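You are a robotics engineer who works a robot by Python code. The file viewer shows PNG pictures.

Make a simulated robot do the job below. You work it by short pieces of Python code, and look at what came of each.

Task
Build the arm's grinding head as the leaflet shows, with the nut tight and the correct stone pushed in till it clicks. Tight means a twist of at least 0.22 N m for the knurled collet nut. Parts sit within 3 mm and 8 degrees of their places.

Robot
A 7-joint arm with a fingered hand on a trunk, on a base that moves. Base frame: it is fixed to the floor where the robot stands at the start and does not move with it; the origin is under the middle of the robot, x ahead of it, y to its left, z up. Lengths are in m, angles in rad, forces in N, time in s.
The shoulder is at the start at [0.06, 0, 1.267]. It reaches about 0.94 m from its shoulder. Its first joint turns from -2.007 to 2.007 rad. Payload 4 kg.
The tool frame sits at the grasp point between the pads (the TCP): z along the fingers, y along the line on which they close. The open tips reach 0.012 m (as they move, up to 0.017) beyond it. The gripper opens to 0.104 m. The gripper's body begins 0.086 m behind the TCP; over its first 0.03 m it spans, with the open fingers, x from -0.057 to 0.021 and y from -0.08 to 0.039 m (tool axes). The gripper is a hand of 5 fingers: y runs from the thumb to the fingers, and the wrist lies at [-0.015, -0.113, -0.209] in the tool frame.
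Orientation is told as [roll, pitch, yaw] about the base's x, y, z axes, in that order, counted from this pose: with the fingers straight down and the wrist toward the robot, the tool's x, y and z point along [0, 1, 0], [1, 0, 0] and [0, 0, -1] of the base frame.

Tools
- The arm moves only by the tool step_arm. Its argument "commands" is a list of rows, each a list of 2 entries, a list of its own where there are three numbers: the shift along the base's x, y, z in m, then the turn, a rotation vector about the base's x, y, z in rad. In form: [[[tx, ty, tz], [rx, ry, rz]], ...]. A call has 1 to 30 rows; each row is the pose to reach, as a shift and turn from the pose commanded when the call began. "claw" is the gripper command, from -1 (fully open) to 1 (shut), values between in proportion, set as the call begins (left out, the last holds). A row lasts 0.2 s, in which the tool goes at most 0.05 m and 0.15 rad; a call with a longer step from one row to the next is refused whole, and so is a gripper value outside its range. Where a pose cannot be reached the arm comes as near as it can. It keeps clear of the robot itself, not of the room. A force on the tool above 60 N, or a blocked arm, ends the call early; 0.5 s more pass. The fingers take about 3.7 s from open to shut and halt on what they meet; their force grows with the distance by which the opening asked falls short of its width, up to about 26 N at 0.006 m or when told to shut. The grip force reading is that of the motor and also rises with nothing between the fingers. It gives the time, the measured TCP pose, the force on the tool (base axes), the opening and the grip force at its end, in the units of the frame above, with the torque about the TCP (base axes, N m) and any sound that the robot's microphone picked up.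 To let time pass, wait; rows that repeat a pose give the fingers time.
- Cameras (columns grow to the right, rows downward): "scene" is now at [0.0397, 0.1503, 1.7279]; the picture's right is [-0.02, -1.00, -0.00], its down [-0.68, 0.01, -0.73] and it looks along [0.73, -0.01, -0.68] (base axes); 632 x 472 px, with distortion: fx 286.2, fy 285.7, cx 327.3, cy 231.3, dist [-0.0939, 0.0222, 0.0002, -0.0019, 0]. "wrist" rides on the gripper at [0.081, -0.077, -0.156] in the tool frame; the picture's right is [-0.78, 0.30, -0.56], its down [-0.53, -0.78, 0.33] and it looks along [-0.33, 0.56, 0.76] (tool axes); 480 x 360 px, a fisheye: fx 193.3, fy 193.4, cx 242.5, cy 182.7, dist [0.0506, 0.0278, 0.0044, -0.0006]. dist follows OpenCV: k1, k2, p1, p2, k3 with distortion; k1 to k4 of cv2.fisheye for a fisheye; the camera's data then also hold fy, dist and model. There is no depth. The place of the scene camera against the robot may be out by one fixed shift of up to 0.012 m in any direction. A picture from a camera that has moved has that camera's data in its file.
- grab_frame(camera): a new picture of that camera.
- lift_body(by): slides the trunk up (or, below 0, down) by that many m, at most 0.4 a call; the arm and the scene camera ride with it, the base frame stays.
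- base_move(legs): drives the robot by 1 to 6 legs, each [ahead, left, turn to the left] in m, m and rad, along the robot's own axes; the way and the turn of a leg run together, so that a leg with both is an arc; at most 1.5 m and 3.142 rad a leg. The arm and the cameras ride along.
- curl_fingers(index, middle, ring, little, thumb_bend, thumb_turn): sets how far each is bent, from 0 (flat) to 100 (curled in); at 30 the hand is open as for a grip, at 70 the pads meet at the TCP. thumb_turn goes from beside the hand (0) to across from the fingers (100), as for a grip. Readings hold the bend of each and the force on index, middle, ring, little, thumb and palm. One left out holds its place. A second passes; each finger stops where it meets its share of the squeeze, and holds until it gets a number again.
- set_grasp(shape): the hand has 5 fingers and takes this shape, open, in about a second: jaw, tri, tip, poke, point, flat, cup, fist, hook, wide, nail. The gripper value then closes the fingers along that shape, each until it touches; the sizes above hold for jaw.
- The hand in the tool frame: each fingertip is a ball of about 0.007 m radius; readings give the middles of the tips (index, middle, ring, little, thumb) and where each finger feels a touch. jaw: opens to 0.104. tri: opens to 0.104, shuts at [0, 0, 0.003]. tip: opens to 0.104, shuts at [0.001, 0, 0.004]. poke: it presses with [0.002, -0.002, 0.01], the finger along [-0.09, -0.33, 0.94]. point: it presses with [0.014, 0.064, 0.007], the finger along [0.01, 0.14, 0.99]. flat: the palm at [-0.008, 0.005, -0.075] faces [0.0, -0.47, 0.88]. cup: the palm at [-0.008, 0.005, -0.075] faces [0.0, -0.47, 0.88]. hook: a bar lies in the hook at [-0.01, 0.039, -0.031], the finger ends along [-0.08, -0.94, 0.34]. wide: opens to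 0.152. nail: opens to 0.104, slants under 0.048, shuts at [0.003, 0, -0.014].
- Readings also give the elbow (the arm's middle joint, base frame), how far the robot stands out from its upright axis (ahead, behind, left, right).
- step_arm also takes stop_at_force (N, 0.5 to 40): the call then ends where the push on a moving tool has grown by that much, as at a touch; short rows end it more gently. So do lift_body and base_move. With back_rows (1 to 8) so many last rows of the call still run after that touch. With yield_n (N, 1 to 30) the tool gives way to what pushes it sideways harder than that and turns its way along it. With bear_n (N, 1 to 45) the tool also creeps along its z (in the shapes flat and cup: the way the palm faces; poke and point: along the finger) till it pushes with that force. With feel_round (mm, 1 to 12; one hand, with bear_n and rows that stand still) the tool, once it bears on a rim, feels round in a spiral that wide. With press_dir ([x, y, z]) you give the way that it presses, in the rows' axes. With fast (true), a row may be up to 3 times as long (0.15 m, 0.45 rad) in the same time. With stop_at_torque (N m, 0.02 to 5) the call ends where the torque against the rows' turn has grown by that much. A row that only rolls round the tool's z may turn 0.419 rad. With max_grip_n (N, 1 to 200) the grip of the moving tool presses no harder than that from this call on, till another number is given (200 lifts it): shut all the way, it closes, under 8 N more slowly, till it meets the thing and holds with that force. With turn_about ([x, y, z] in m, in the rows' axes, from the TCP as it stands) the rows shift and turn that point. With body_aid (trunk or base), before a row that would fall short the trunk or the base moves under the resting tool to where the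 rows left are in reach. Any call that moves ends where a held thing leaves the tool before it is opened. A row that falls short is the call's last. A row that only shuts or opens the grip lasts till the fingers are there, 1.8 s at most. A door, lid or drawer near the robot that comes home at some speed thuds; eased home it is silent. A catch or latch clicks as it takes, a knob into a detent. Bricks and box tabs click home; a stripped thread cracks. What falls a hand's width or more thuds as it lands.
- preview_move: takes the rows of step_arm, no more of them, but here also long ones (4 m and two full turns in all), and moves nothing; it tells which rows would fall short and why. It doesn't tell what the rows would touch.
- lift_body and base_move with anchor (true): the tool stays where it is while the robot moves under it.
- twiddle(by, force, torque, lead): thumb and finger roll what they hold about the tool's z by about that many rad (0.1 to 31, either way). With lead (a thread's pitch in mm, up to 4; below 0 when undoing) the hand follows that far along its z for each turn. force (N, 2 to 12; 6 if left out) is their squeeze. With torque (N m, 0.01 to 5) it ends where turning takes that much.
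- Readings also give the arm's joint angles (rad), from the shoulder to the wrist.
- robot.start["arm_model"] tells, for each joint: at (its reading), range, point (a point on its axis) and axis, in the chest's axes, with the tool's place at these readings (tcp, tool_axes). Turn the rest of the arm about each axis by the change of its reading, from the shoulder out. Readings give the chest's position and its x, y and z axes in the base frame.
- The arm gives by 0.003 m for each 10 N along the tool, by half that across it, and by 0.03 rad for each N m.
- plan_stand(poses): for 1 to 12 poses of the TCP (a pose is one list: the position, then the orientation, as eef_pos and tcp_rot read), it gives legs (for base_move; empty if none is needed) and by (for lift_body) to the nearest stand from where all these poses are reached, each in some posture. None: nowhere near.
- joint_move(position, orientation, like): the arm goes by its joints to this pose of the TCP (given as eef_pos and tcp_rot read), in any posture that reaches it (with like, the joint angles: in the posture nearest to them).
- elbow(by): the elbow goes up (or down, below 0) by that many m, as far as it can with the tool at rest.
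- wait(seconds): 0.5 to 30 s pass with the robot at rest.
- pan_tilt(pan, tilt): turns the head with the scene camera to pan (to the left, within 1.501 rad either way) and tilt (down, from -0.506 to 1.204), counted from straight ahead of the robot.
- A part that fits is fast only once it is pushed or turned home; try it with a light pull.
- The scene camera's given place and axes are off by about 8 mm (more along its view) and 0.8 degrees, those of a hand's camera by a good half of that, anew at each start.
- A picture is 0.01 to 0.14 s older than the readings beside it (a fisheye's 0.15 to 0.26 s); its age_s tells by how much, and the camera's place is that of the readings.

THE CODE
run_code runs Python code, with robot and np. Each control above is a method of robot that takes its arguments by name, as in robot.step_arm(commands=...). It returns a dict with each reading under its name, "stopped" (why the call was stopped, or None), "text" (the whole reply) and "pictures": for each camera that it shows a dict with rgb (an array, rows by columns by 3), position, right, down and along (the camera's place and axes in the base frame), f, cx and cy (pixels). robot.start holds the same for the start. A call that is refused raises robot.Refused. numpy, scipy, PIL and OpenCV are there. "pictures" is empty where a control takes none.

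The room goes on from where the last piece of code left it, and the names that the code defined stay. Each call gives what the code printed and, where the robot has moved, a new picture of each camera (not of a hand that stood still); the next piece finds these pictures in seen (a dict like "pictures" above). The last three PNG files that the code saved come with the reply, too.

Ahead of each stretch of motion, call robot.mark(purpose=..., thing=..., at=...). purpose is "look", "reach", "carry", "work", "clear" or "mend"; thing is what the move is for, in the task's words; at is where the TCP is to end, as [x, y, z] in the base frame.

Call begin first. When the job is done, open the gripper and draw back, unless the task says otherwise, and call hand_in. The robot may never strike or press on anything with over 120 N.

Request:
begin()

```text
The code runs in /workdir/runs/start0.
clock: 0.0
eef_pos: [0.3157, -0.3268, 1.1192]
tcp_rot: [-0.001, 0.002, 0.001]
wrist_force: [-0.5, 0.9, 0.4]
wrist_torque: [-0.01, 0.02, 0.0]
finger_gap: 0.1042
grasp_force: 0.1
shape: jaw
bend: [30.0, 30.0, 30.0, 30.0, 30.0, 97.0]
finger forces: [0.0, 0.0, 0.0, 0.0, 0.0, 0.0]
fingertips: [[0.0046, 0.0586, 0.0027], [-0.0109, 0.0594, 0.0041], [-0.0269, 0.0583, 0.0004], [-0.0431, 0.0568, -0.0187], [-0.0001, -0.0582, 0.0022]]
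joint angles: [1.731, 0.485, 0.661, 2.009, 0.599, 0.546, -1.655]
elbow: [0.0351, -0.1613, 1.5748]
trunk travel left (down, up): [-0.847, 0.143]
robot x, y, heading: [-0.0008, -0.0005, -0.003]
stands out: [0.392, 0.276, 0.276, 0.392]
chest position: [-0.0001, -0.0008, 1.2666]
chest axes: [[1.0, 0.0, -0.0003], [0.0, 1.0, 0.0006], [0.0003, -0.0006, 1.0]]
head pan, tilt: [-0.016, 0.752]
at 0 s; pictures: scene, wrist
```

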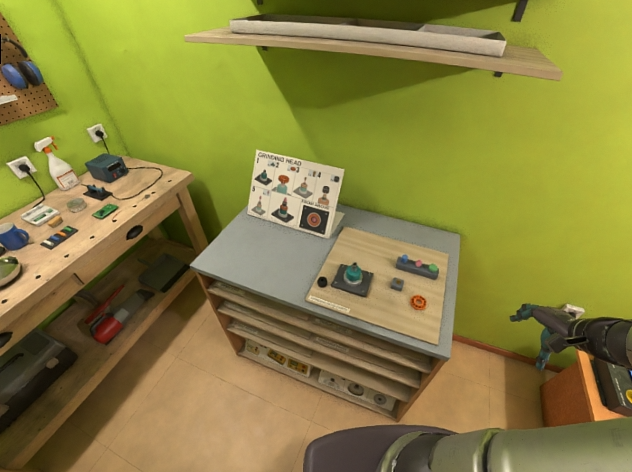

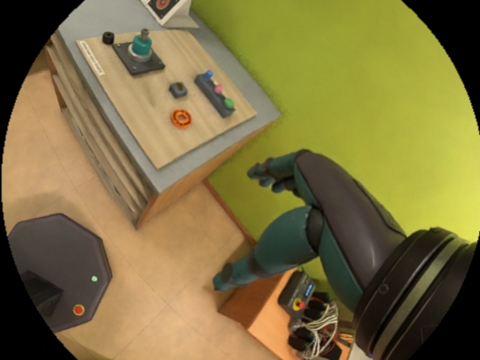

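```python
from PIL import Image
import cv2, json
print(robot.start.keys())
for k,v in robot.start['pictures'].items():
    print(k,{a:(b if a!='rgb' else b.shape) for a,b in v.items()})
print(robot.start['arm_model'])
def crop(p,box,s,name):
    im=Image.fromarray(p['rgb']).crop(box)
    im=im.resize((im.width*s,im.height*s),Image.BICUBIC); im.save(name)
P0=robot.start['pictures']
crop(P0['scene'],(235,140,355,250),8,'a.png')
crop(P0['scene'],(295,225,465,350),6,'b.png')
crop(P0['wrist'],(60,0,290,180),4,'c.png')
```

```text
dict_keys(['stopped', 'text', 'clock', 'eef_pos', 'tcp_rot', 'wrist_force', 'wrist_torque', 'finger_gap', 'grasp_force', 'shape', 'bend', 'finger forces', 'fingertips', 'joint angles', 'elbow', 'trunk travel left (down, up)', 'robot x, y, heading', 'stands out', 'chest position', 'chest axes', 'head pan, tilt', 'pictures', 'arm_model'])
scene {'position': array([0.0397, 0.1503, 1.7279]), 'right': array([-1.550e-02, -9.999e-01, -6.000e-04]), 'down': array([-0.6834,  0.011 , -0.73  ]), 'along': array([ 0.7299, -0.0109, -0.6834]), 'f': 286.2, 'cx': 327.3, 'cy': 231.3, 'fy': 285.7, 'dist': array([-0.0939,  0.0222,  0.0002, -0.0019,  0.    ]), 'model': 'radial', 'age_s': 0.04, 'rgb': (472, 632, 3)}
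wrist {'position': array([ 0.2381, -0.2482,  1.2752]), 'right': array([ 0.2949, -0.7762,  0.5572]), 'down': array([-0.7775, -0.534 , -0.3323]), 'along': array([ 0.5555, -0.3352, -0.7609]), 'f': 193.3, 'cx': 242.5, 'cy': 182.7, 'fy': 193.4, 'dist': array([ 0.0506,  0.0278,  0.0044, -0.0006]), 'model': 'fisheye', 'age_s': 0.232, 'rgb': (360, 480, 3)}
{'at': [1.73137, 0.4845, 0.66113, 2.0094, 0.59865, 0.54646, -1.65527], 'range': [[-1.95477, 1.95477], [-0.31416, 2.70526], [-2.56563, 2.56563], [0.03491, 2.6529], [-2.86234, 2.86234], [-2.00713, 2.00713], [-3.00197, 3.00197]], 'point': [[0.0596, 0.0007, -0.0999], [0.0596, 0.0007, 0.0001], [0.0517, -0.0475, 0.0931], [0.0334, -0.16, 0.3099], [0.0871, -0.218, 0.2306], [0.2012, -0.3414, 0.0621], [0.2434, -0.3414, 0.0062]], 'axis': [[0.0003, -0.0006, -1.0], [0.9871, -0.16, 0.0004], [-0.0748, -0.4592, 0.8852], [0.866, 0.4103, 0.286], [0.4795, -0.5183, -0.7082], [0.7955, -0.0839, 0.6001], [0.6021, -0.0005, -0.7984]], 'slides': [False, False, False, False, False, False, False], 'tcp': [0.3148, -0.3265, -0.1471], 'tool_axes': [[0.0, 1.0, -0.0007], [1.0, 0.0, 0.0004], [0.0004, -0.0007, -1.0]]}
at 0 s; pictures: a.png, b.png, c.png
```

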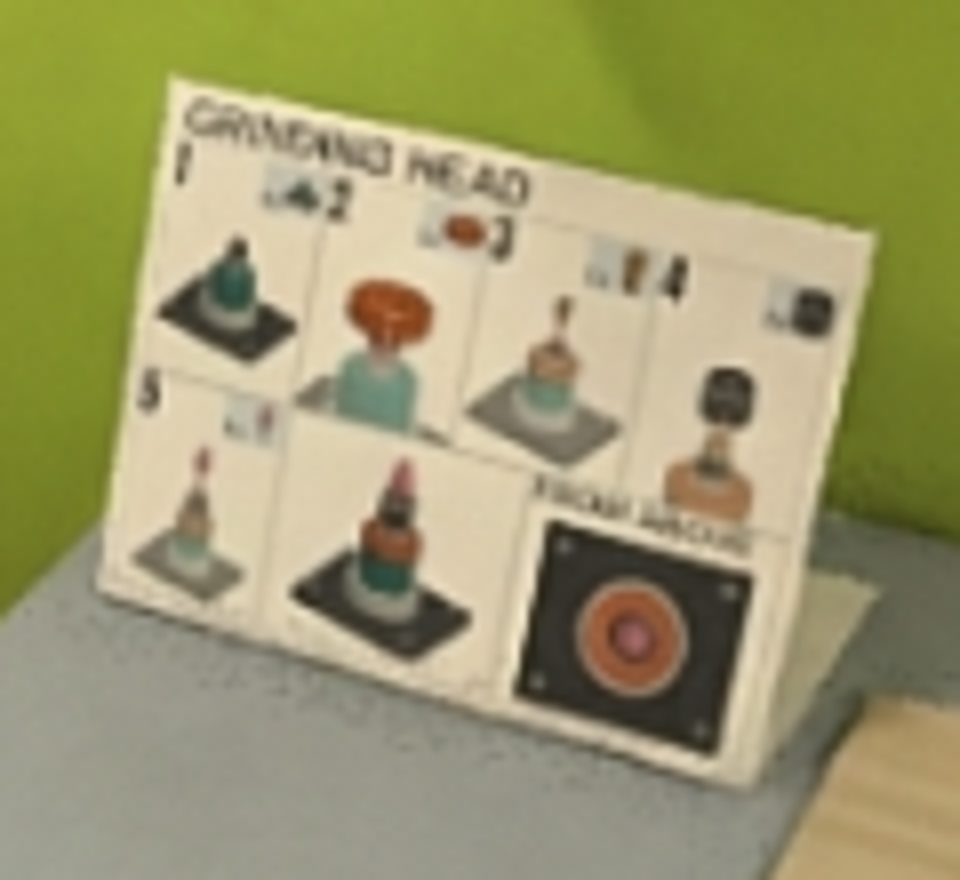

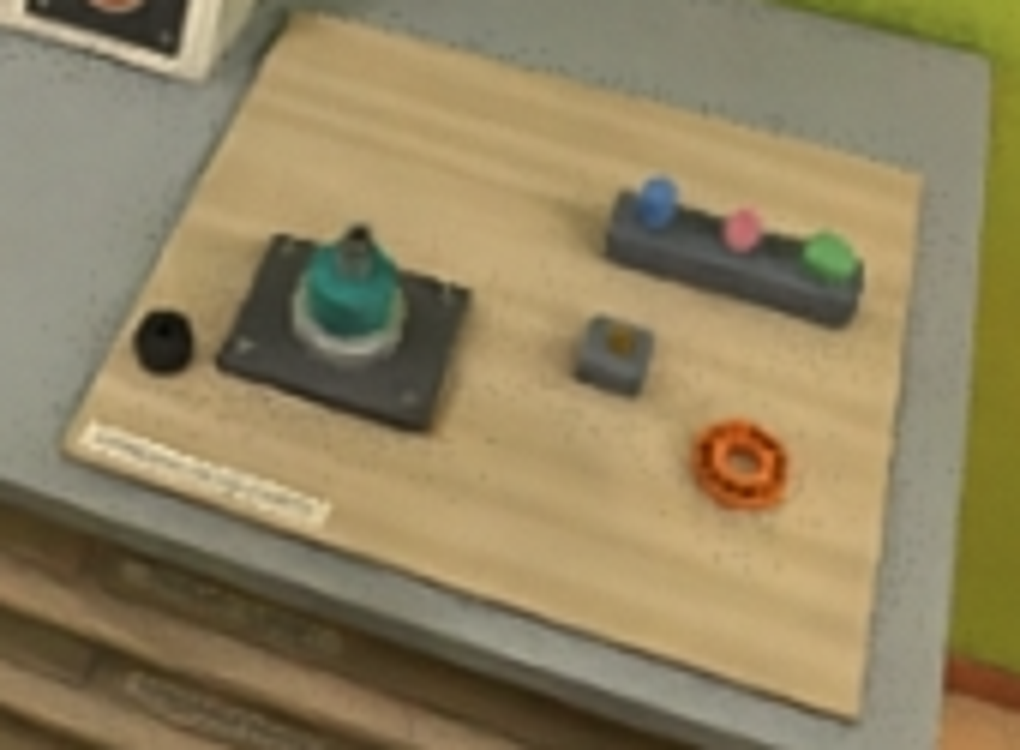

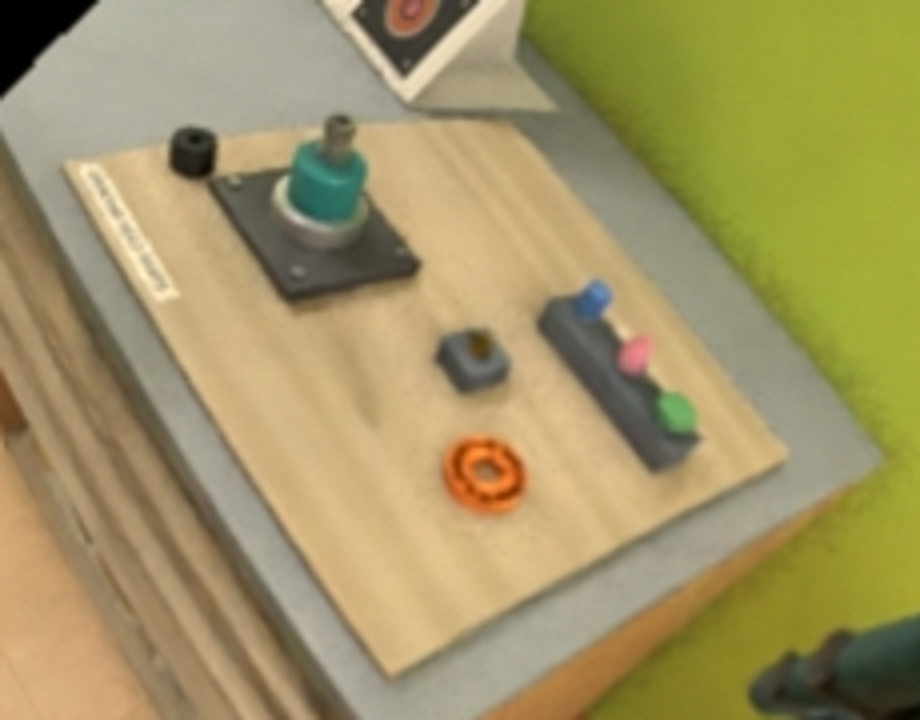

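```python
from scipy.spatial.transform import Rotation as Rot
def K(p): return np.array([[p['f'],0,p['cx']],[0,p['fy'],p['cy']],[0,0,1.]])
def Rc(p):
    M=np.array([p['right'],p['down'],p['along']]).T
    u,_,vt=np.linalg.svd(M); return u@vt
def ray(p,uv):
    a=np.array(uv,float).reshape(1,1,2)
    if p['model']=='fisheye': n=cv2.fisheye.undistortPoints(a,K(p),np.array(p['dist']))
    else: n=cv2.undistortPoints(a,K(p),np.array(p['dist']))
    d=Rc(p)@np.array([*n.ravel(),1.]); return np.array(p['position']),d/np.linalg.norm(d)
def proj(p,X):
    X=np.array(X,float).reshape(-1,3); c=(X-p['position'])@Rc(p)
    if p['model']=='fisheye': uv,_=cv2.fisheye.projectPoints(c.reshape(-1,1,3),np.zeros(3),np.zeros(3),K(p),np.array(p['dist']))
    else: uv,_=cv2.projectPoints(c.reshape(-1,1,3),np.zeros(3),np.zeros(3),K(p),np.array(p['dist']))
    return uv.reshape(-1,2).squeeze()
def tri(obs):
    A=np.zeros((3,3));b=np.zeros(3)
    for p,uv in obs:
        o,d=ray(p,uv);M=np.eye(3)-np.outer(d,d);A+=M;b+=M@o
    X=np.linalg.solve(A,b)
    return X,[np.round(proj(p,X)-uv,1) for p,uv in obs]
def onz(p,uv,z):
    o,d=ray(p,uv); return o+d*(z-o[2])/d[2]
def un(box,s,xy): return ((xy[0]+.5)/s-.5+box[0],(xy[1]+.5)/s-.5+box[1])
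np.set_printoptions(precision=4,suppress=True)
S=lambda *xy:(P0['scene'],un((295,225),6,xy)); W=lambda *xy:(P0['wrist'],un((60,0),4,xy))
for n,a,b in [('boardFL',(62,452),(65,162)),('boardFR',(858,718),(393,675)),('boardBR',(922,177),(787,456)),('spindle',(358,235),(341,124)),('nut',(162,328),(193,139)),('collet',(622,332),(482,337)),('ring',(742,460),(486,470)),('pink',(743,230),(636,354)),('blue',(658,198),(594,298)),('green',(829,255),(676,412))]:
    print(n,tri([S(*a),W(*b)]))
def avg(cam,n=8):
    ps=[robot.grab_frame(camera=cam)['pictures'][cam] for i in range(n)]
    p=dict(ps[-1]); p['rgb']=np.mean([q['rgb'] for q in ps],0).round().astype(np.uint8)
    p['sd']=np.std([q['rgb'] for q in ps],0).mean()
    return p
s0=avg('scene');w0=avg('wrist');print(s0['sd'],w0['sd'])
crop(s0,(235,140,355,250),8,'a.png')
crop(w0,(150,60,250,140),10,'c.png')
print(robot.grab_frame(camera='scene')['text'])
```

```text
boardFL (array([0.6183, 0.2205, 0.8583]), [array([ 0.3, -1.4]), array([-1.3,  1.2])])
boardFR (array([ 0.4487, -0.2187,  0.8335]), [array([-0.1, -0.8]), array([-0.6,  0.9])])
boardBR (array([ 0.8291, -0.3755,  0.8595]), [array([ 1.7, -1.6]), array([-2.6,  0.4])])
spindle (array([0.6997, 0.0434, 0.9565]), [array([ 0.5, -1.2]), array([-1.4,  0.8])])
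nut (array([0.6895, 0.1607, 0.8821]), [array([ 0.3, -1. ]), array([-1. ,  0.7])])
collet (array([ 0.6789, -0.1229,  0.8867]), [array([ 0.6, -1.4]), array([-1.7,  1. ])])
ring (array([ 0.6043, -0.1865,  0.8559]), [array([ 0.4, -1.3]), array([-1.4,  1. ])])
pink (array([ 0.7498, -0.216 ,  0.901 ]), [array([ 1.3, -1.9]), array([-2.7,  1. ])])
blue (array([ 0.772 , -0.1627,  0.9062]), [array([ 1. , -1.6]), array([-2.1,  0.8])])
green (array([ 0.7317, -0.2689,  0.8944]), [array([ 1.2, -1.7]), array([-2.4,  0.8])])
0.8846023371456603 3.657348964455436
taken
at 0 s; pictures: a.png, c.png
```

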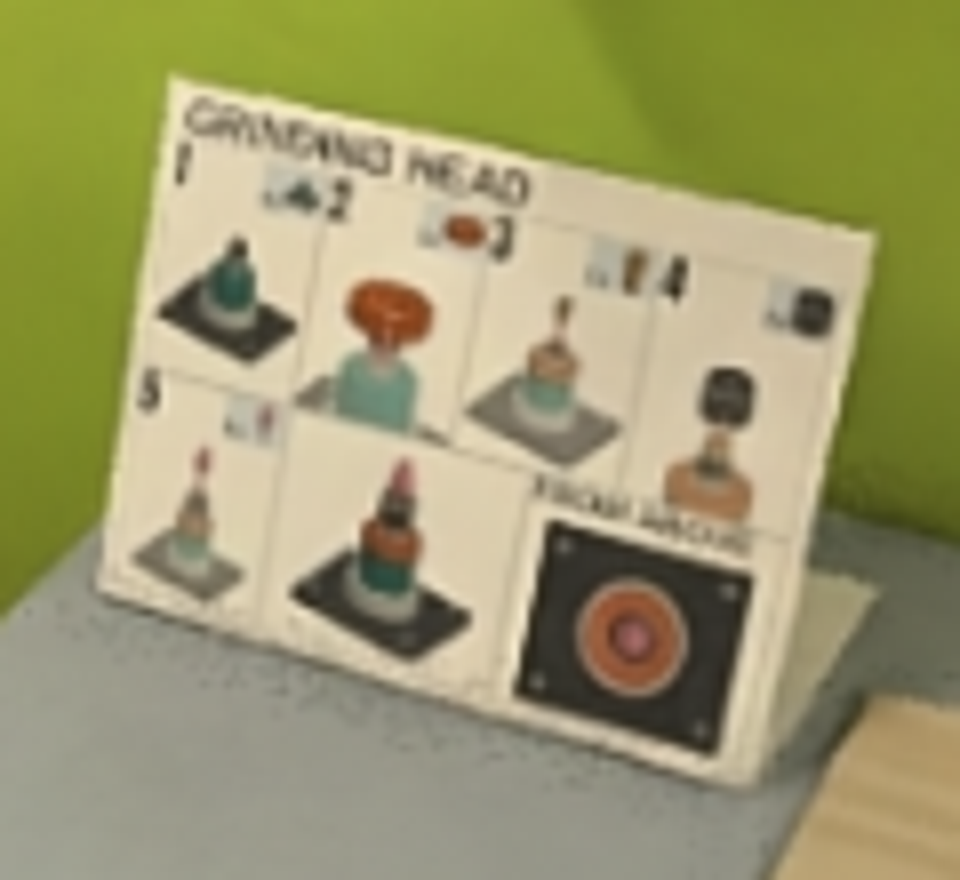

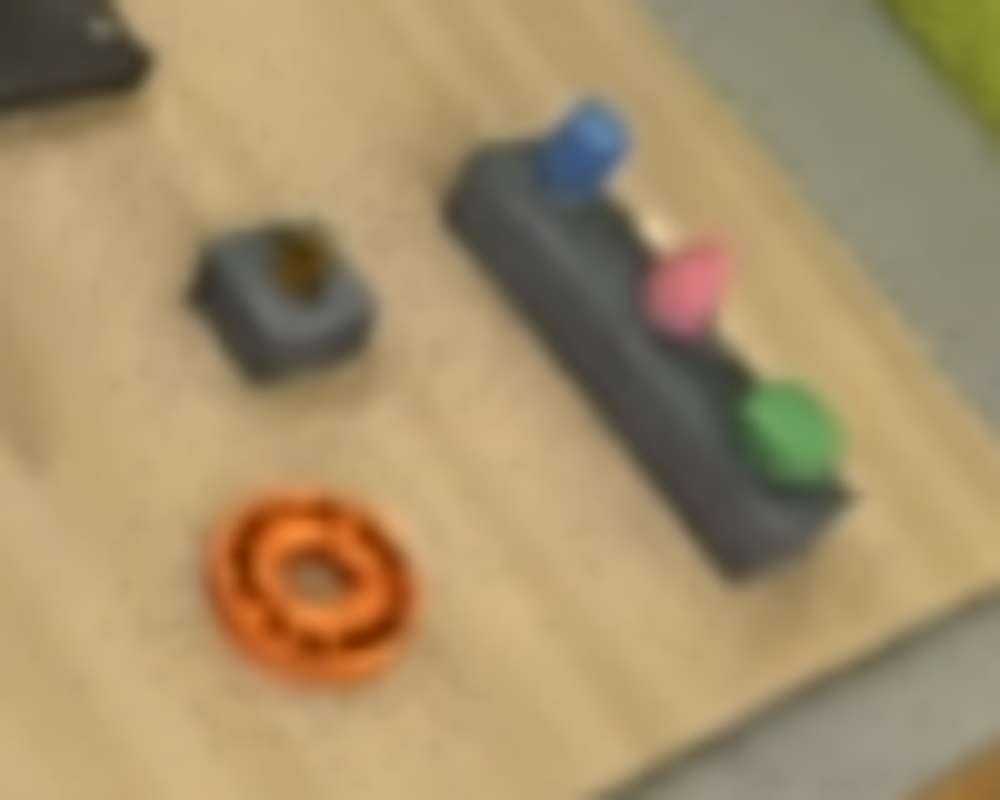

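```python
R0=np.array([[0,1,0],[1,0,0],[0,0,-1.]]).T
def Rt(rpy): return Rot.from_euler('xyz',rpy).as_matrix()@R0
last=robot.start
cmd=[np.array(last['eef_pos']),Rot.from_euler('xyz',last['tcp_rot'])]
def upd(r,show=True):
    global last
    last=r
    if show:
        print({k:r.get(k) for k in ['stopped','clock','eef_pos','tcp_rot','wrist_force','wrist_torque','finger_gap','grasp_force','finger forces']})
    return r
def resync():
    cmd[0]=np.array(last['eef_pos']);cmd[1]=Rot.from_euler('xyz',last['tcp_rot'])
def rows_to(pos,rpy=None,via=(),v=0.04,w=0.12,nmin=3,hold=0):
    pts=np.array([cmd[0],*via,pos],float)-cmd[0]
    rv=np.zeros(3) if rpy is None else (Rot.from_euler('xyz',rpy)*cmd[1].inv()).as_rotvec()
    if len(pts)>2:
        for it in range(4):
            q=[pts[0]]
            for i in range(len(pts)-1):
                if i>0:q.append(.75*pts[i]+.25*pts[i+1])
                if i<len(pts)-2:q.append(.25*pts[i]+.75*pts[i+1])
            q.append(pts[-1]);pts=np.array(q)
    L=np.r_[0,np.cumsum(np.linalg.norm(np.diff(pts,axis=0),axis=1))]+np.arange(len(pts))*1e-9
    n=int(min(30-hold,max(nmin,np.ceil(1.5*L[-1]/v),np.ceil(1.5*np.linalg.norm(rv)/w))))
    t=np.arange(1,n+1)/n; s=3*t**2-2*t**3
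    rows=[[[float(np.interp(a*L[-1],L,pts[:,k])) for k in range(3)],(rv*a).tolist()] for a in s]
    return rows+[rows[-1]]*hold
def go(pos,rpy=None,via=(),v=0.04,w=0.12,nmin=3,hold=0,**kw):
    rows=rows_to(pos,rpy,via,v,w,nmin,hold)
    r=upd(robot.step_arm(commands=rows,**kw))
    if r['stopped'] or 'bear_n' in kw or 'yield_n' in kw: resync()
    else:
        cmd[0]=np.array(pos,float)
        if rpy is not None: cmd[1]=Rot.from_euler('xyz',rpy)
    return r
V={'w0':w0,'s0':s0}
w0['tcp']=np.array(last['eef_pos']);w0['rpy']=np.array(last['tcp_rot']);w0['tips']=np.array(last['fingertips'])
def snap(name,cam='wrist',n=10):
    p=avg(cam,n);p['tcp']=np.array(last['eef_pos']);p['rpy']=np.array(last['tcp_rot']);p['tips']=np.array(last['fingertips']);V[name]=p;return p
print(onz(s0,(247.5,213),0.845),onz(s0,(329,238),0.845))
for tgt in ([0.604,-0.187,0.87],[0.70,0.043,1.03],[0.69,0.16,0.87],[0.75,-0.216,0.9]):
    print(robot.preview_move(commands=rows_to(tgt,[0,0,0]))['text'])
robot.mark(purpose='reach',thing='orange ring',at=[0.604,-0.187,0.87])
upd(robot.set_grasp(shape='tri'))
r=go([0.604,-0.187,1.0],[0,0,0],via=[[0.55,-0.21,1.10]])
print(r['text'])
p=snap('w1');crop(p,(0,0,480,360),3,'a.png')
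```

```text
[1.1198 0.5234 0.845 ] [0.9393 0.1294 0.845 ]
every row is in reach
fingertips at the last pose, as now bent (base frame): [[0.661, -0.181, 0.868], [0.662, -0.198, 0.867], [0.662, -0.215, 0.871], [0.66, -0.23, 0.889], [0.544, -0.187, 0.868]]
every row is in reach
fingertips at the last pose, as now bent (base frame): [[0.757, 0.049, 1.028], [0.758, 0.032, 1.027], [0.758, 0.015, 1.031], [0.756, 0.0, 1.049], [0.64, 0.043, 1.028]]
every row is in reach
fingertips at the last pose, as now bent (base frame): [[0.747, 0.166, 0.868], [0.748, 0.149, 0.867], [0.748, 0.132, 0.871], [0.746, 0.117, 0.889], [0.63, 0.16, 0.868]]
every row is in reach
fingertips at the last pose, as now bent (base frame): [[0.807, -0.21, 0.898], [0.808, -0.227, 0.897], [0.808, -0.244, 0.901], [0.806, -0.259, 0.919], [0.69, -0.216, 0.898]]
{'stopped': None, 'clock': 0.9, 'eef_pos': [0.316, -0.3265, 1.1188], 'tcp_rot': [0.0, 0.002, 0.001], 'wrist_force': [-0.2, -0.1, -0.2], 'wrist_torque': [0.0, -0.02, -0.01], 'finger_gap': 0.1017, 'grasp_force': 0.0, 'finger forces': [0.0, 0.0, 0.0, 0.1, 0.0, 0.1]}
{'stopped': None, 'clock': 4.8, 'eef_pos': [0.6036, -0.1873, 1.001], 'tcp_rot': [-0.001, 0.003, 0.001], 'wrist_force': [0.0, -0.9, 0.3], 'wrist_torque': [-0.02, -0.02, 0.0], 'finger_gap': 0.1017, 'grasp_force': 0.3, 'finger forces': [0.0, 0.0, 0.1, 0.1, 0.1, 0.0]}
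clock: 4.8
eef_pos: [0.6036, -0.1873, 1.001]
tcp_rot: [-0.001, 0.003, 0.001]
wrist_force: [0.0, -0.9, 0.3]
wrist_torque: [-0.02, -0.02, 0.0]
finger_gap: 0.1017
grasp_force: 0.3
shape: tri
bend: [31.0, 30.0, 95.0, 96.0, 30.0, 97.0]
finger forces: [0.0, 0.0, 0.1, 0.1, 0.1, 0.0]
fingertips: [[0.0096, 0.0578, 0.0032], [-0.0092, 0.0586, 0.0036], [-0.0257, -0.0085, -0.055], [-0.0361, -0.0075, -0.062], [0.0003, -0.06, 0.0025]]
joint angles: [0.714, 0.908, 0.377, 1.644, 0.499, 0.07, -1.049]
elbow: [0.2647, -0.1807, 1.4846]
joints allow a turn about the tool's z of: [0.524, -2.793]
trunk travel left (down, up): [-0.847, 0.143]
robot x, y, heading: [-0.0008, -0.0005, -0.003]
stands out: [0.679, 0.276, 0.276, 0.276]
chest position: [0.0018, -0.0008, 1.2676]
chest axes: [[1.0, 0.0, -0.0016], [0.0, 1.0, 0.0003], [0.0016, -0.0003, 1.0]]
head pan, tilt: [-0.016, 0.752]
at 5 s; pictures: scene, wrist, a.png
```

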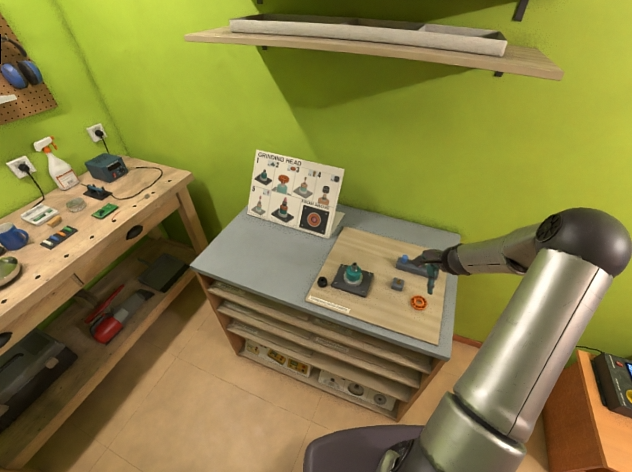

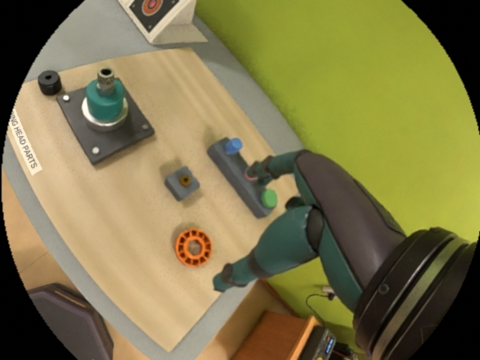

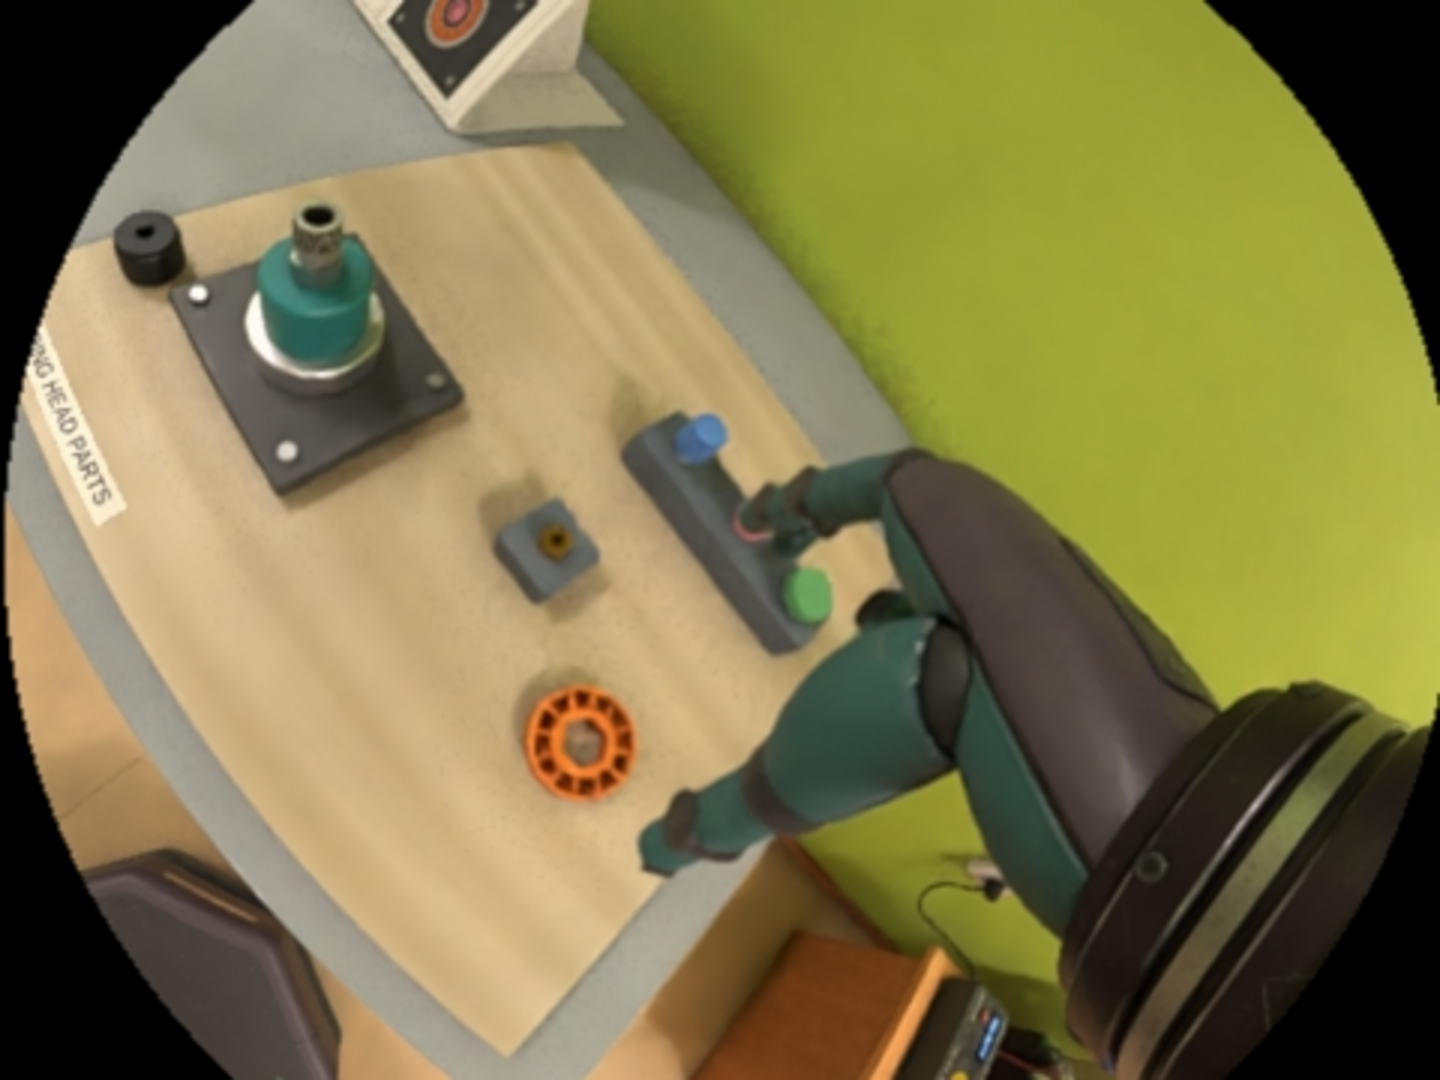

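```python
p=snap('w1',n=30)
crop(p,(170,222,220,272),18,'a.png')
crop(p,(75,60,135,130),14,'b.png')
crop(p,(110,0,200,50),10,'c.png')
```

```text
at 5 s; pictures: a.png, b.png, c.png
```

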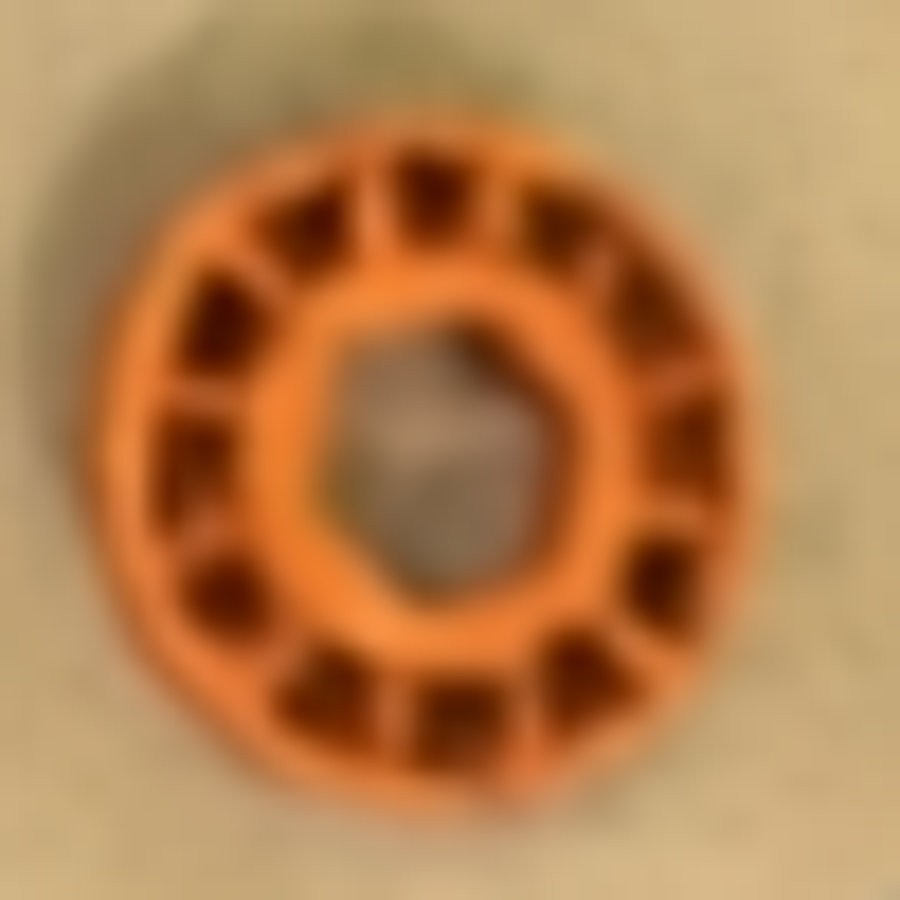

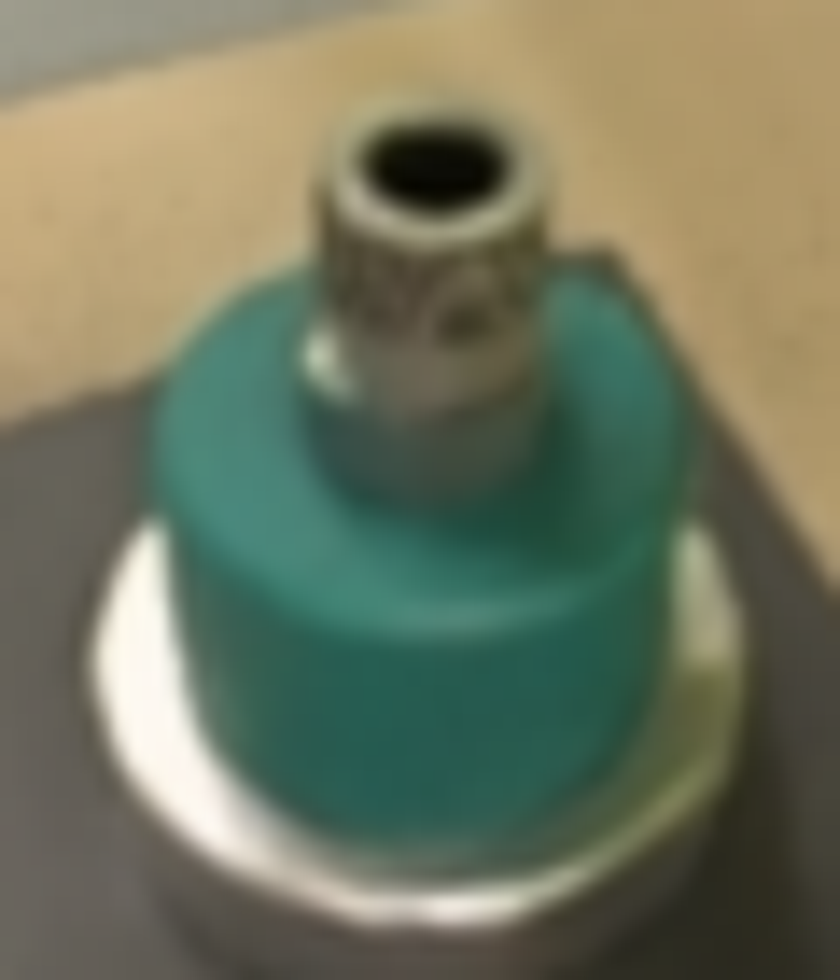

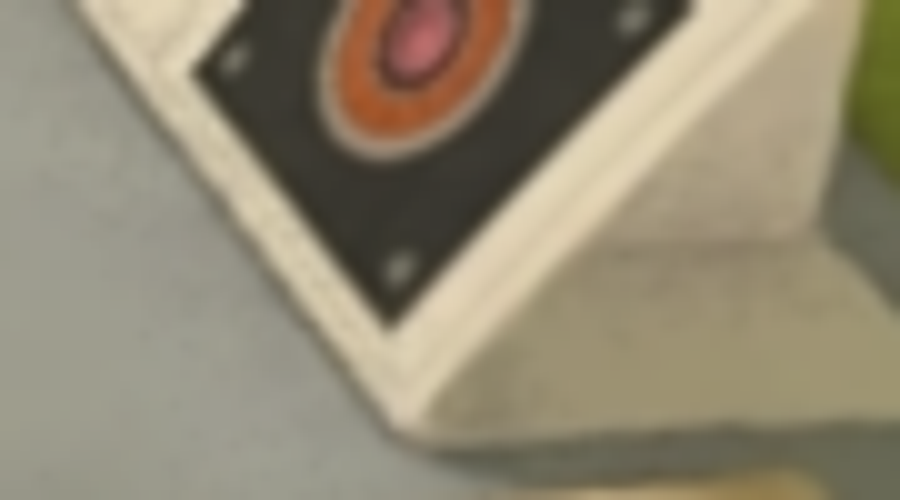

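```python
from PIL import ImageDraw
def sheet(items,name,half=12,s=12,cols=4):
    # items: (pic, (u,v), label); crosshair at (u,v)
    n=len(items);w=2*half*s;rows=(n+cols-1)//cols
    out=Image.new('RGB',(w*min(cols,n),w*rows))
    for i,(p,uv,lab) in enumerate(items):
        M=np.array([[1/s,0,uv[0]-half],[0,1/s,uv[1]-half]])
        a=cv2.warpAffine(p['rgb'],M,(w,w),flags=cv2.INTER_CUBIC|cv2.WARP_INVERSE_MAP)
        im=Image.fromarray(a);d=ImageDraw.Draw(im);c=w//2
        for q in ([c-14,c,c-4,c],[c+4,c,c+14,c],[c,c-14,c,c-4],[c,c+4,c,c+14]): d.line(q,fill=(255,0,255))
        d.text((4,4),lab,fill=(255,255,0));d.rectangle([0,0,w-1,w-1],outline=(255,255,255))
        out.paste(im,((i%cols)*w,(i//cols)*w))
    out.save(name)
def blob(p,uv,r=3.,sign=1,it=6):
    g=p['rgb'].astype(float).mean(2)*sign;u,v=uv
    for k in range(it):
        yy,xx=np.mgrid[-r:r+.01:.2,-r:r+.01:.2];m=xx**2+yy**2<=r*r
        a=cv2.remap(g.astype(np.float32),(xx+u).astype(np.float32),(yy+v).astype(np.float32),cv2.INTER_CUBIC)
        th=(a[m].max()+np.percentile(a[m],15))/2
        w=np.clip(a-th,0,None)*m;w=np.minimum(w,w.max()*.5)
        u+=(w*xx).sum()/w.sum();v+=(w*yy).sum()/w.sum()
    return (u,v)
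O={}
t=lambda *xy:un((0,0),3,xy)
w1=V['w1']
O['w1']={'bFR':t(510,1057),'bBL':t(572,142),'scFL':blob(w1,t(198,294),5),'scFR':blob(w1,t(287,451),5),'scBR':blob(w1,t(436,380),5),'sp':blob(w1,t(318,215),6,-1),'nut':blob(w1,t(145,232),4,-1),'col':blob(w1,t(557,540),3,-1),'fan':un((170,222),18,(445,455)),'blue':t(709,430),'green':t(809,594)}
t=lambda *xy:un((60,0),4,xy)
O['w0']={'bFR':t(393,675),'bBL':t(513,119),'bFL':t(65,162),'bBR':t(787,456),'scFL':blob(w0,t(235,181),2.5),'scFR':blob(w0,t(298,271),3),'scBR':blob(w0,t(398,251),3),'sp':blob(w0,t(341,123),2.5,-1),'nut':blob(w0,t(193,139),2,-1),'fan':un((150,60),10,(317,573)),'blue':un((150,60),10,(598,127)),'green':un((150,60),10,(795,425))}
t=lambda *xy:un((295,225),6,xy)
O['s0']={'bFR':t(858,718),'bBL':t(290,14),'bFL':t(62,452),'bBR':t(922,177),'scFL':blob(s0,t(244,346),2),'scFR':blob(s0,t(410,398),2),'scBR':blob(s0,t(449,291),2),'sp':blob(s0,t(358,235),2,-1),'fan':t(742,457),'blue':t(660,190),'green':t(829,252)}
for k in O: sheet([(V[k],uv,n) for n,uv in O[k].items()],k+'.png')
```

```text
at 5 s; pictures: w1.png, w0.png, s0.png
```

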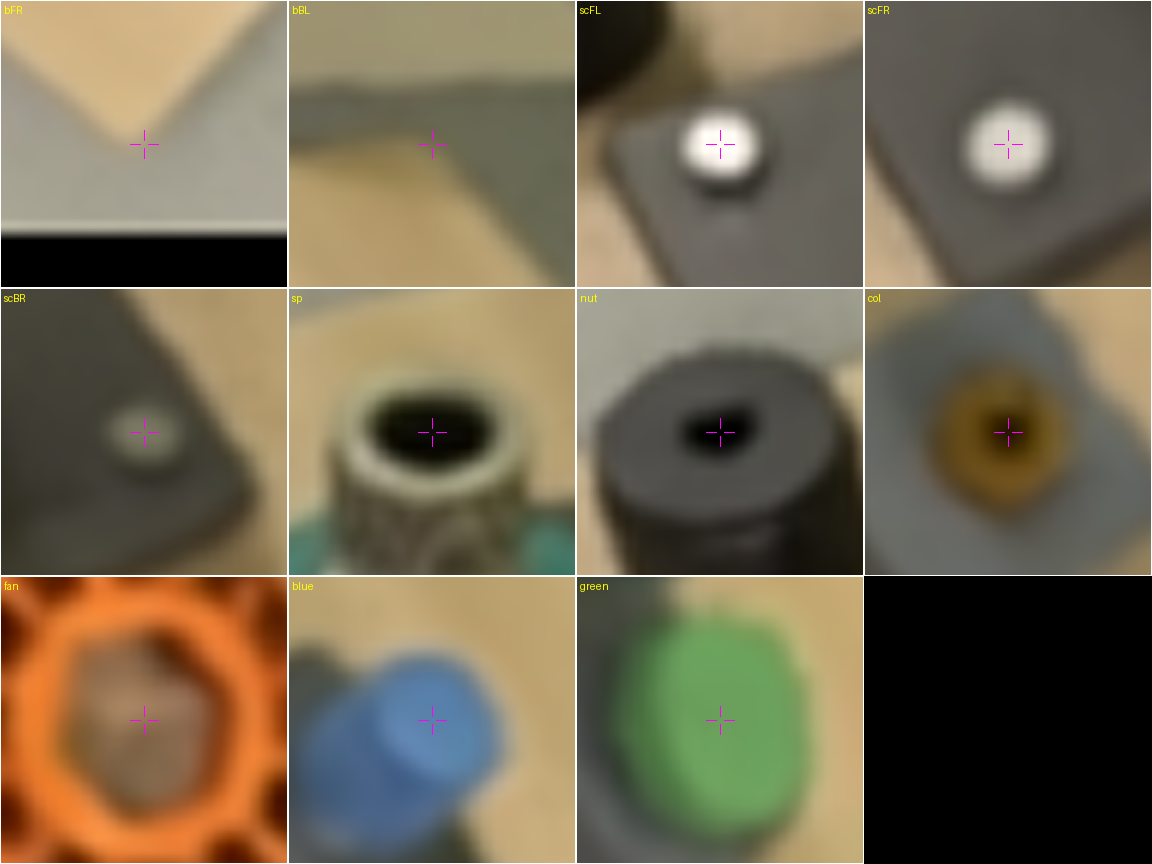

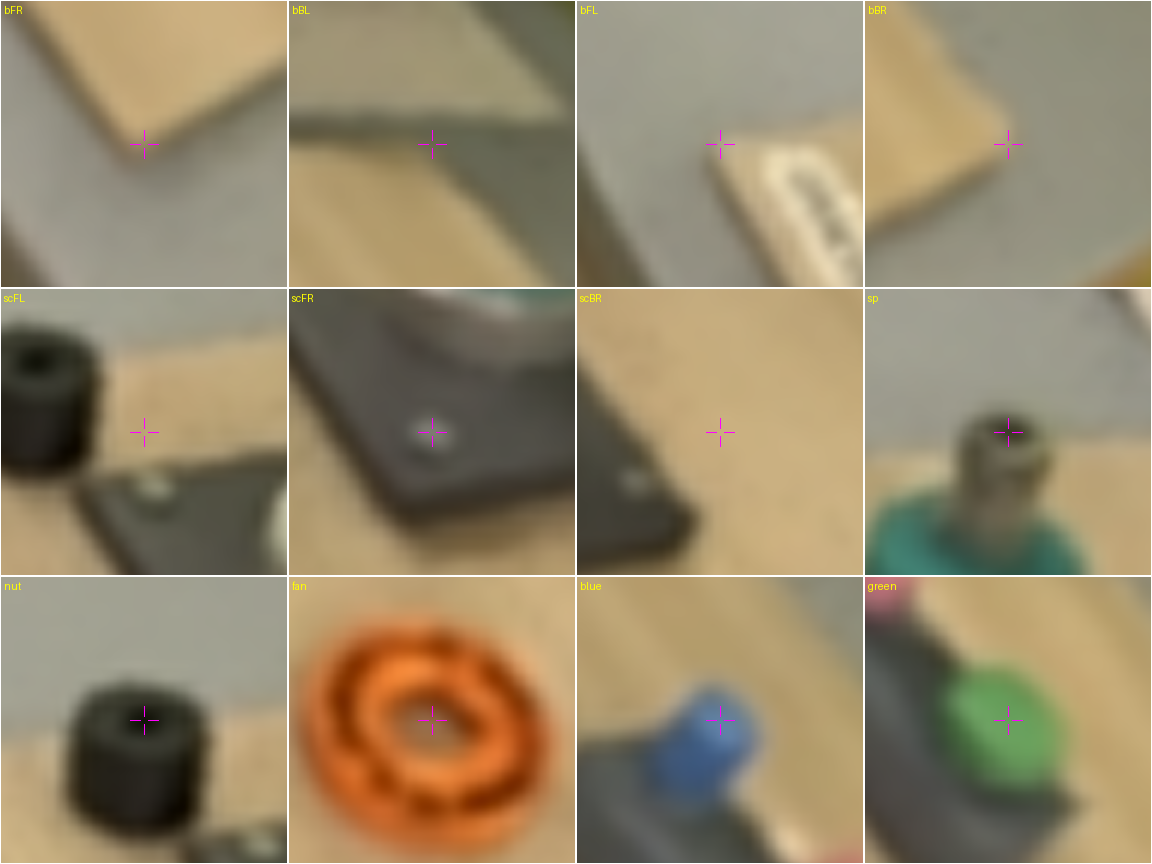

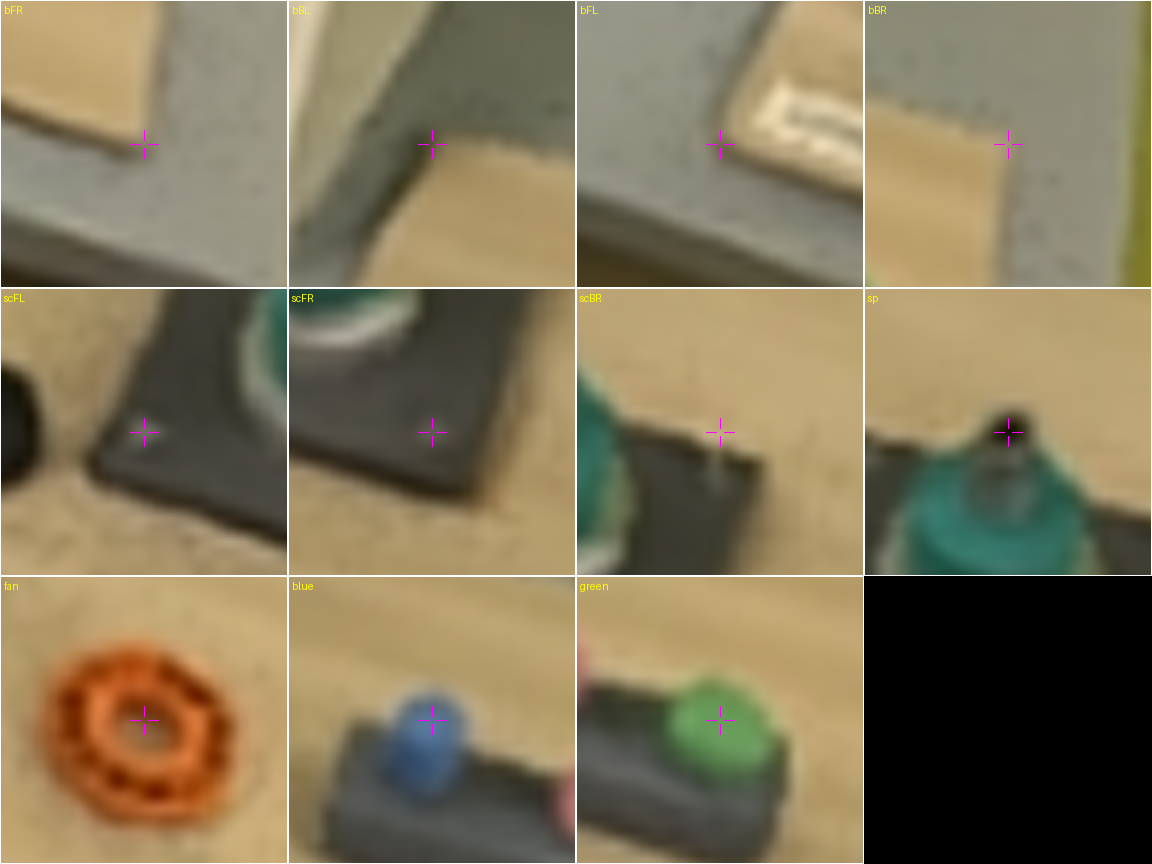

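```python
from scipy.optimize import least_squares
def nudge(k,n,dx,dy,s=12): u,v=O[k][n];O[k][n]=(u+dx/s,v+dy/s)
nudge('w0','scFL',9,55);nudge('w0','scBR',-84,49);nudge('w0','bFL',-9,-2);nudge('w0','bBR',10,0);nudge('w0','bFR',-5,2);nudge('w0','bBL',-3,3);nudge('w0','blue',2,-2);nudge('w0','green',2,0)
del O['s0']['scBR'];nudge('s0','bFR',0,2);nudge('s0','bFL',2,-2);nudge('s0','bBR',-2,-7);nudge('s0','bBL',7,-8);nudge('s0','fan',-4,8);nudge('s0','green',0,-2)
nudge('w1','bFR',-9,7);nudge('w1','bBL',0,-5);nudge('w1','blue',8,-4);nudge('w1','green',14,-2);nudge('w1','fan',0,2)
def corr(p,c):
    q=dict(p);R=Rc(p);q['position']=p['position']+R@c[:3];R=R@Rot.from_rotvec(c[3:6]).as_matrix()
    q['right'],q['down'],q['along']=R.T
    q['f']=p['f']*(1+c[6]);q['fy']=p['fy']*(1+c[6]);q['cx']=p['cx']+c[7];q['cy']=p['cy']+c[8]
    return q
CW=np.zeros(9);CS=np.zeros(9);PT={}
def C(k):
    p=V[k] if isinstance(k,str) else k
    return corr(p,CW if p['model']=='fisheye' else CS)
extra=[]
def BA(show=True,fs=0.003,cs=0.7):
    global CW,CS
    names=sorted({n for k in O for n in O[k] if sum(n in O[j] for j in O)>1})
    X0=np.array([tri([(C(k),O[k][n]) for k in O if n in O[k]])[0] for n in names])
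    def res(x):
        cw,cs_=x[:9],x[9:18];X=dict(zip(names,x[18:].reshape(-1,3)));r=[]
        for k in O:
            fish=V[k]['model']=='fisheye';p=corr(V[k],cw if fish else cs_);ns=[n for n in O[k] if n in X]
            sg=np.array([0.6 if n[0]=='b' and n!='blue' else 0.3 for n in ns])[:,None]
            r+=list(((proj(p,[X[n] for n in ns])-np.array([O[k][n] for n in ns]))/sg).ravel())
        r+=list(cw/np.array([.003,.003,.004,.006,.006,.006,fs,cs,cs]))+list(cs_/np.array([.008,.008,.01,.01,.01,.01,fs,cs,cs]))
        for grp in (['bFR','bFL','bBR','bBL'],['scFL','scFR','scBR','scBL']):
            z=np.array([X[n][2] for n in grp if n in X]);r+=list((z-z.mean())/0.0002)
        for f in extra: r+=list(f(cw,X))
        return np.array(r)
    s=least_squares(res,np.r_[CW,CS,X0.ravel()],x_scale='jac',loss='soft_l1',f_scale=2)
    sd=np.sqrt(np.diag(np.linalg.inv(s.jac.T@s.jac)))
    CW,CS=s.x[:9],s.x[9:18];PT.update(zip(names,s.x[18:].reshape(-1,3)))
    if show:
        print('cost',s.cost,len(s.fun)-len(s.x));print('CW',CW,'\n  sd',sd[:9]);print('CS',CS)
        for n,e in zip(names,sd[18:].reshape(-1,3)): print(n,PT[n],np.round(e*1000,1),{k:tuple(np.round(proj(C(k),PT[n])-O[k][n],1).tolist()) for k in O if n in O[k]})
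BA()
def tipsW(p): return p['tcp']+p['tips']@Rt(p['rpy']).T
def overlay(p,box,s,curves,name=None):
    im=Image.fromarray(p['rgb']).crop(box);im=im.resize((im.width*s,im.height*s),Image.BICUBIC);d=ImageDraw.Draw(im)
    for c in curves:
        uv=(proj(p,c).reshape(-1,2)-box[:2]+.5)*s-.5
        for u,v in uv: d.ellipse([u-1,v-1,u+1,v+1],fill=(255,0,255))
    if name: im.save(name)
    return im
def circ(c,r,n=36,R=np.eye(3),a0=0):
    a=np.arange(n)*2*np.pi/n+a0;return np.array(c)+r*np.c_[np.cos(a),np.sin(a),0*a]@R.T
def ball(p,c,r=0.007):
    d=c-p['position'];d/=np.linalg.norm(d);a=np.cross(d,[0,0,1.]);a/=np.linalg.norm(a);return circ(c,r,24,np.c_[a,np.cross(d,a),d])
p=C('w1');overlay(p,(200,140,310,305),6,[ball(p,c) for c in tipsW(p)],'a.png')
```

```text
cost 8.027430283461399 35
CW [-0.0003 -0.0009 -0.0004 -0.0038 -0.0052 -0.0072 -0.      0.3896 -0.1749] 
  sd [0.0029 0.003  0.0038 0.0034 0.0044 0.0035 0.0028 0.6688 0.6464]
CS [ 0.0062  0.0036 -0.0017  0.001   0.0077 -0.0081 -0.0003 -0.1834 -0.0076]
bBL [0.9854 0.0461 0.8744] [4.9 3.6 3.9] {'w1': (0.2, 0.4), 'w0': (-1.0, -0.3), 's0': (0.2, -0.8)}
bBR [ 0.8119 -0.3763  0.8744] [5.5 4.1 3.9] {'w0': (-0.1, 0.1), 's0': (-0.0, -0.1)}
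bFL [0.5986 0.2038 0.8744] [3.9 4.1 3.9] {'w0': (0.0, 0.3), 's0': (-0.2, -0.1)}
bFR [ 0.4259 -0.2185  0.8744] [3.6 3.5 3.9] {'w1': (0.2, 0.1), 'w0': (-0.3, -0.0), 's0': (-0.1, -0.4)}
blue [ 0.747  -0.1667  0.9321] [3.8 3.2 4.2] {'w1': (0.0, 0.0), 'w0': (-0.0, -0.0), 's0': (-0.1, -0.0)}
fan [ 0.579  -0.1894  0.8847] [3.4 3.3 3.9] {'w1': (-0.1, -0.0), 'w0': (-0.0, 0.1), 's0': (0.1, -0.2)}
green [ 0.7059 -0.2686  0.9181] [3.6 3.4 4.1] {'w1': (0.1, -0.1), 'w0': (-0.1, 0.0), 's0': (0.0, 0.3)}
nut [0.6659 0.1424 0.8995] [3.5 3.9 4.3] {'w1': (0.0, 0.0), 'w0': (-0.0, -0.1)}
scBR [ 0.6974 -0.0307  0.8927] [3.5 3.2 3.9] {'w1': (-0.1, 0.0), 'w0': (0.1, -0.1)}
scFL [0.6594 0.0965 0.8927] [3.4 3.4 3.9] {'w1': (0.1, 0.1), 'w0': (-0.1, -0.2), 's0': (-0.1, 0.1)}
scFR [0.6204 0.0009 0.8927] [3.3 3.3 3.9] {'w1': (-0.1, -0.1), 'w0': (0.1, 0.2), 's0': (0.2, 0.1)}
sp [0.6781 0.0325 0.972 ] [3.5 3.2 3.9] {'w1': (-0.0, -0.0), 'w0': (0.2, -0.0), 's0': (-0.1, 0.1)}
at 5 s; pictures: a.png
```

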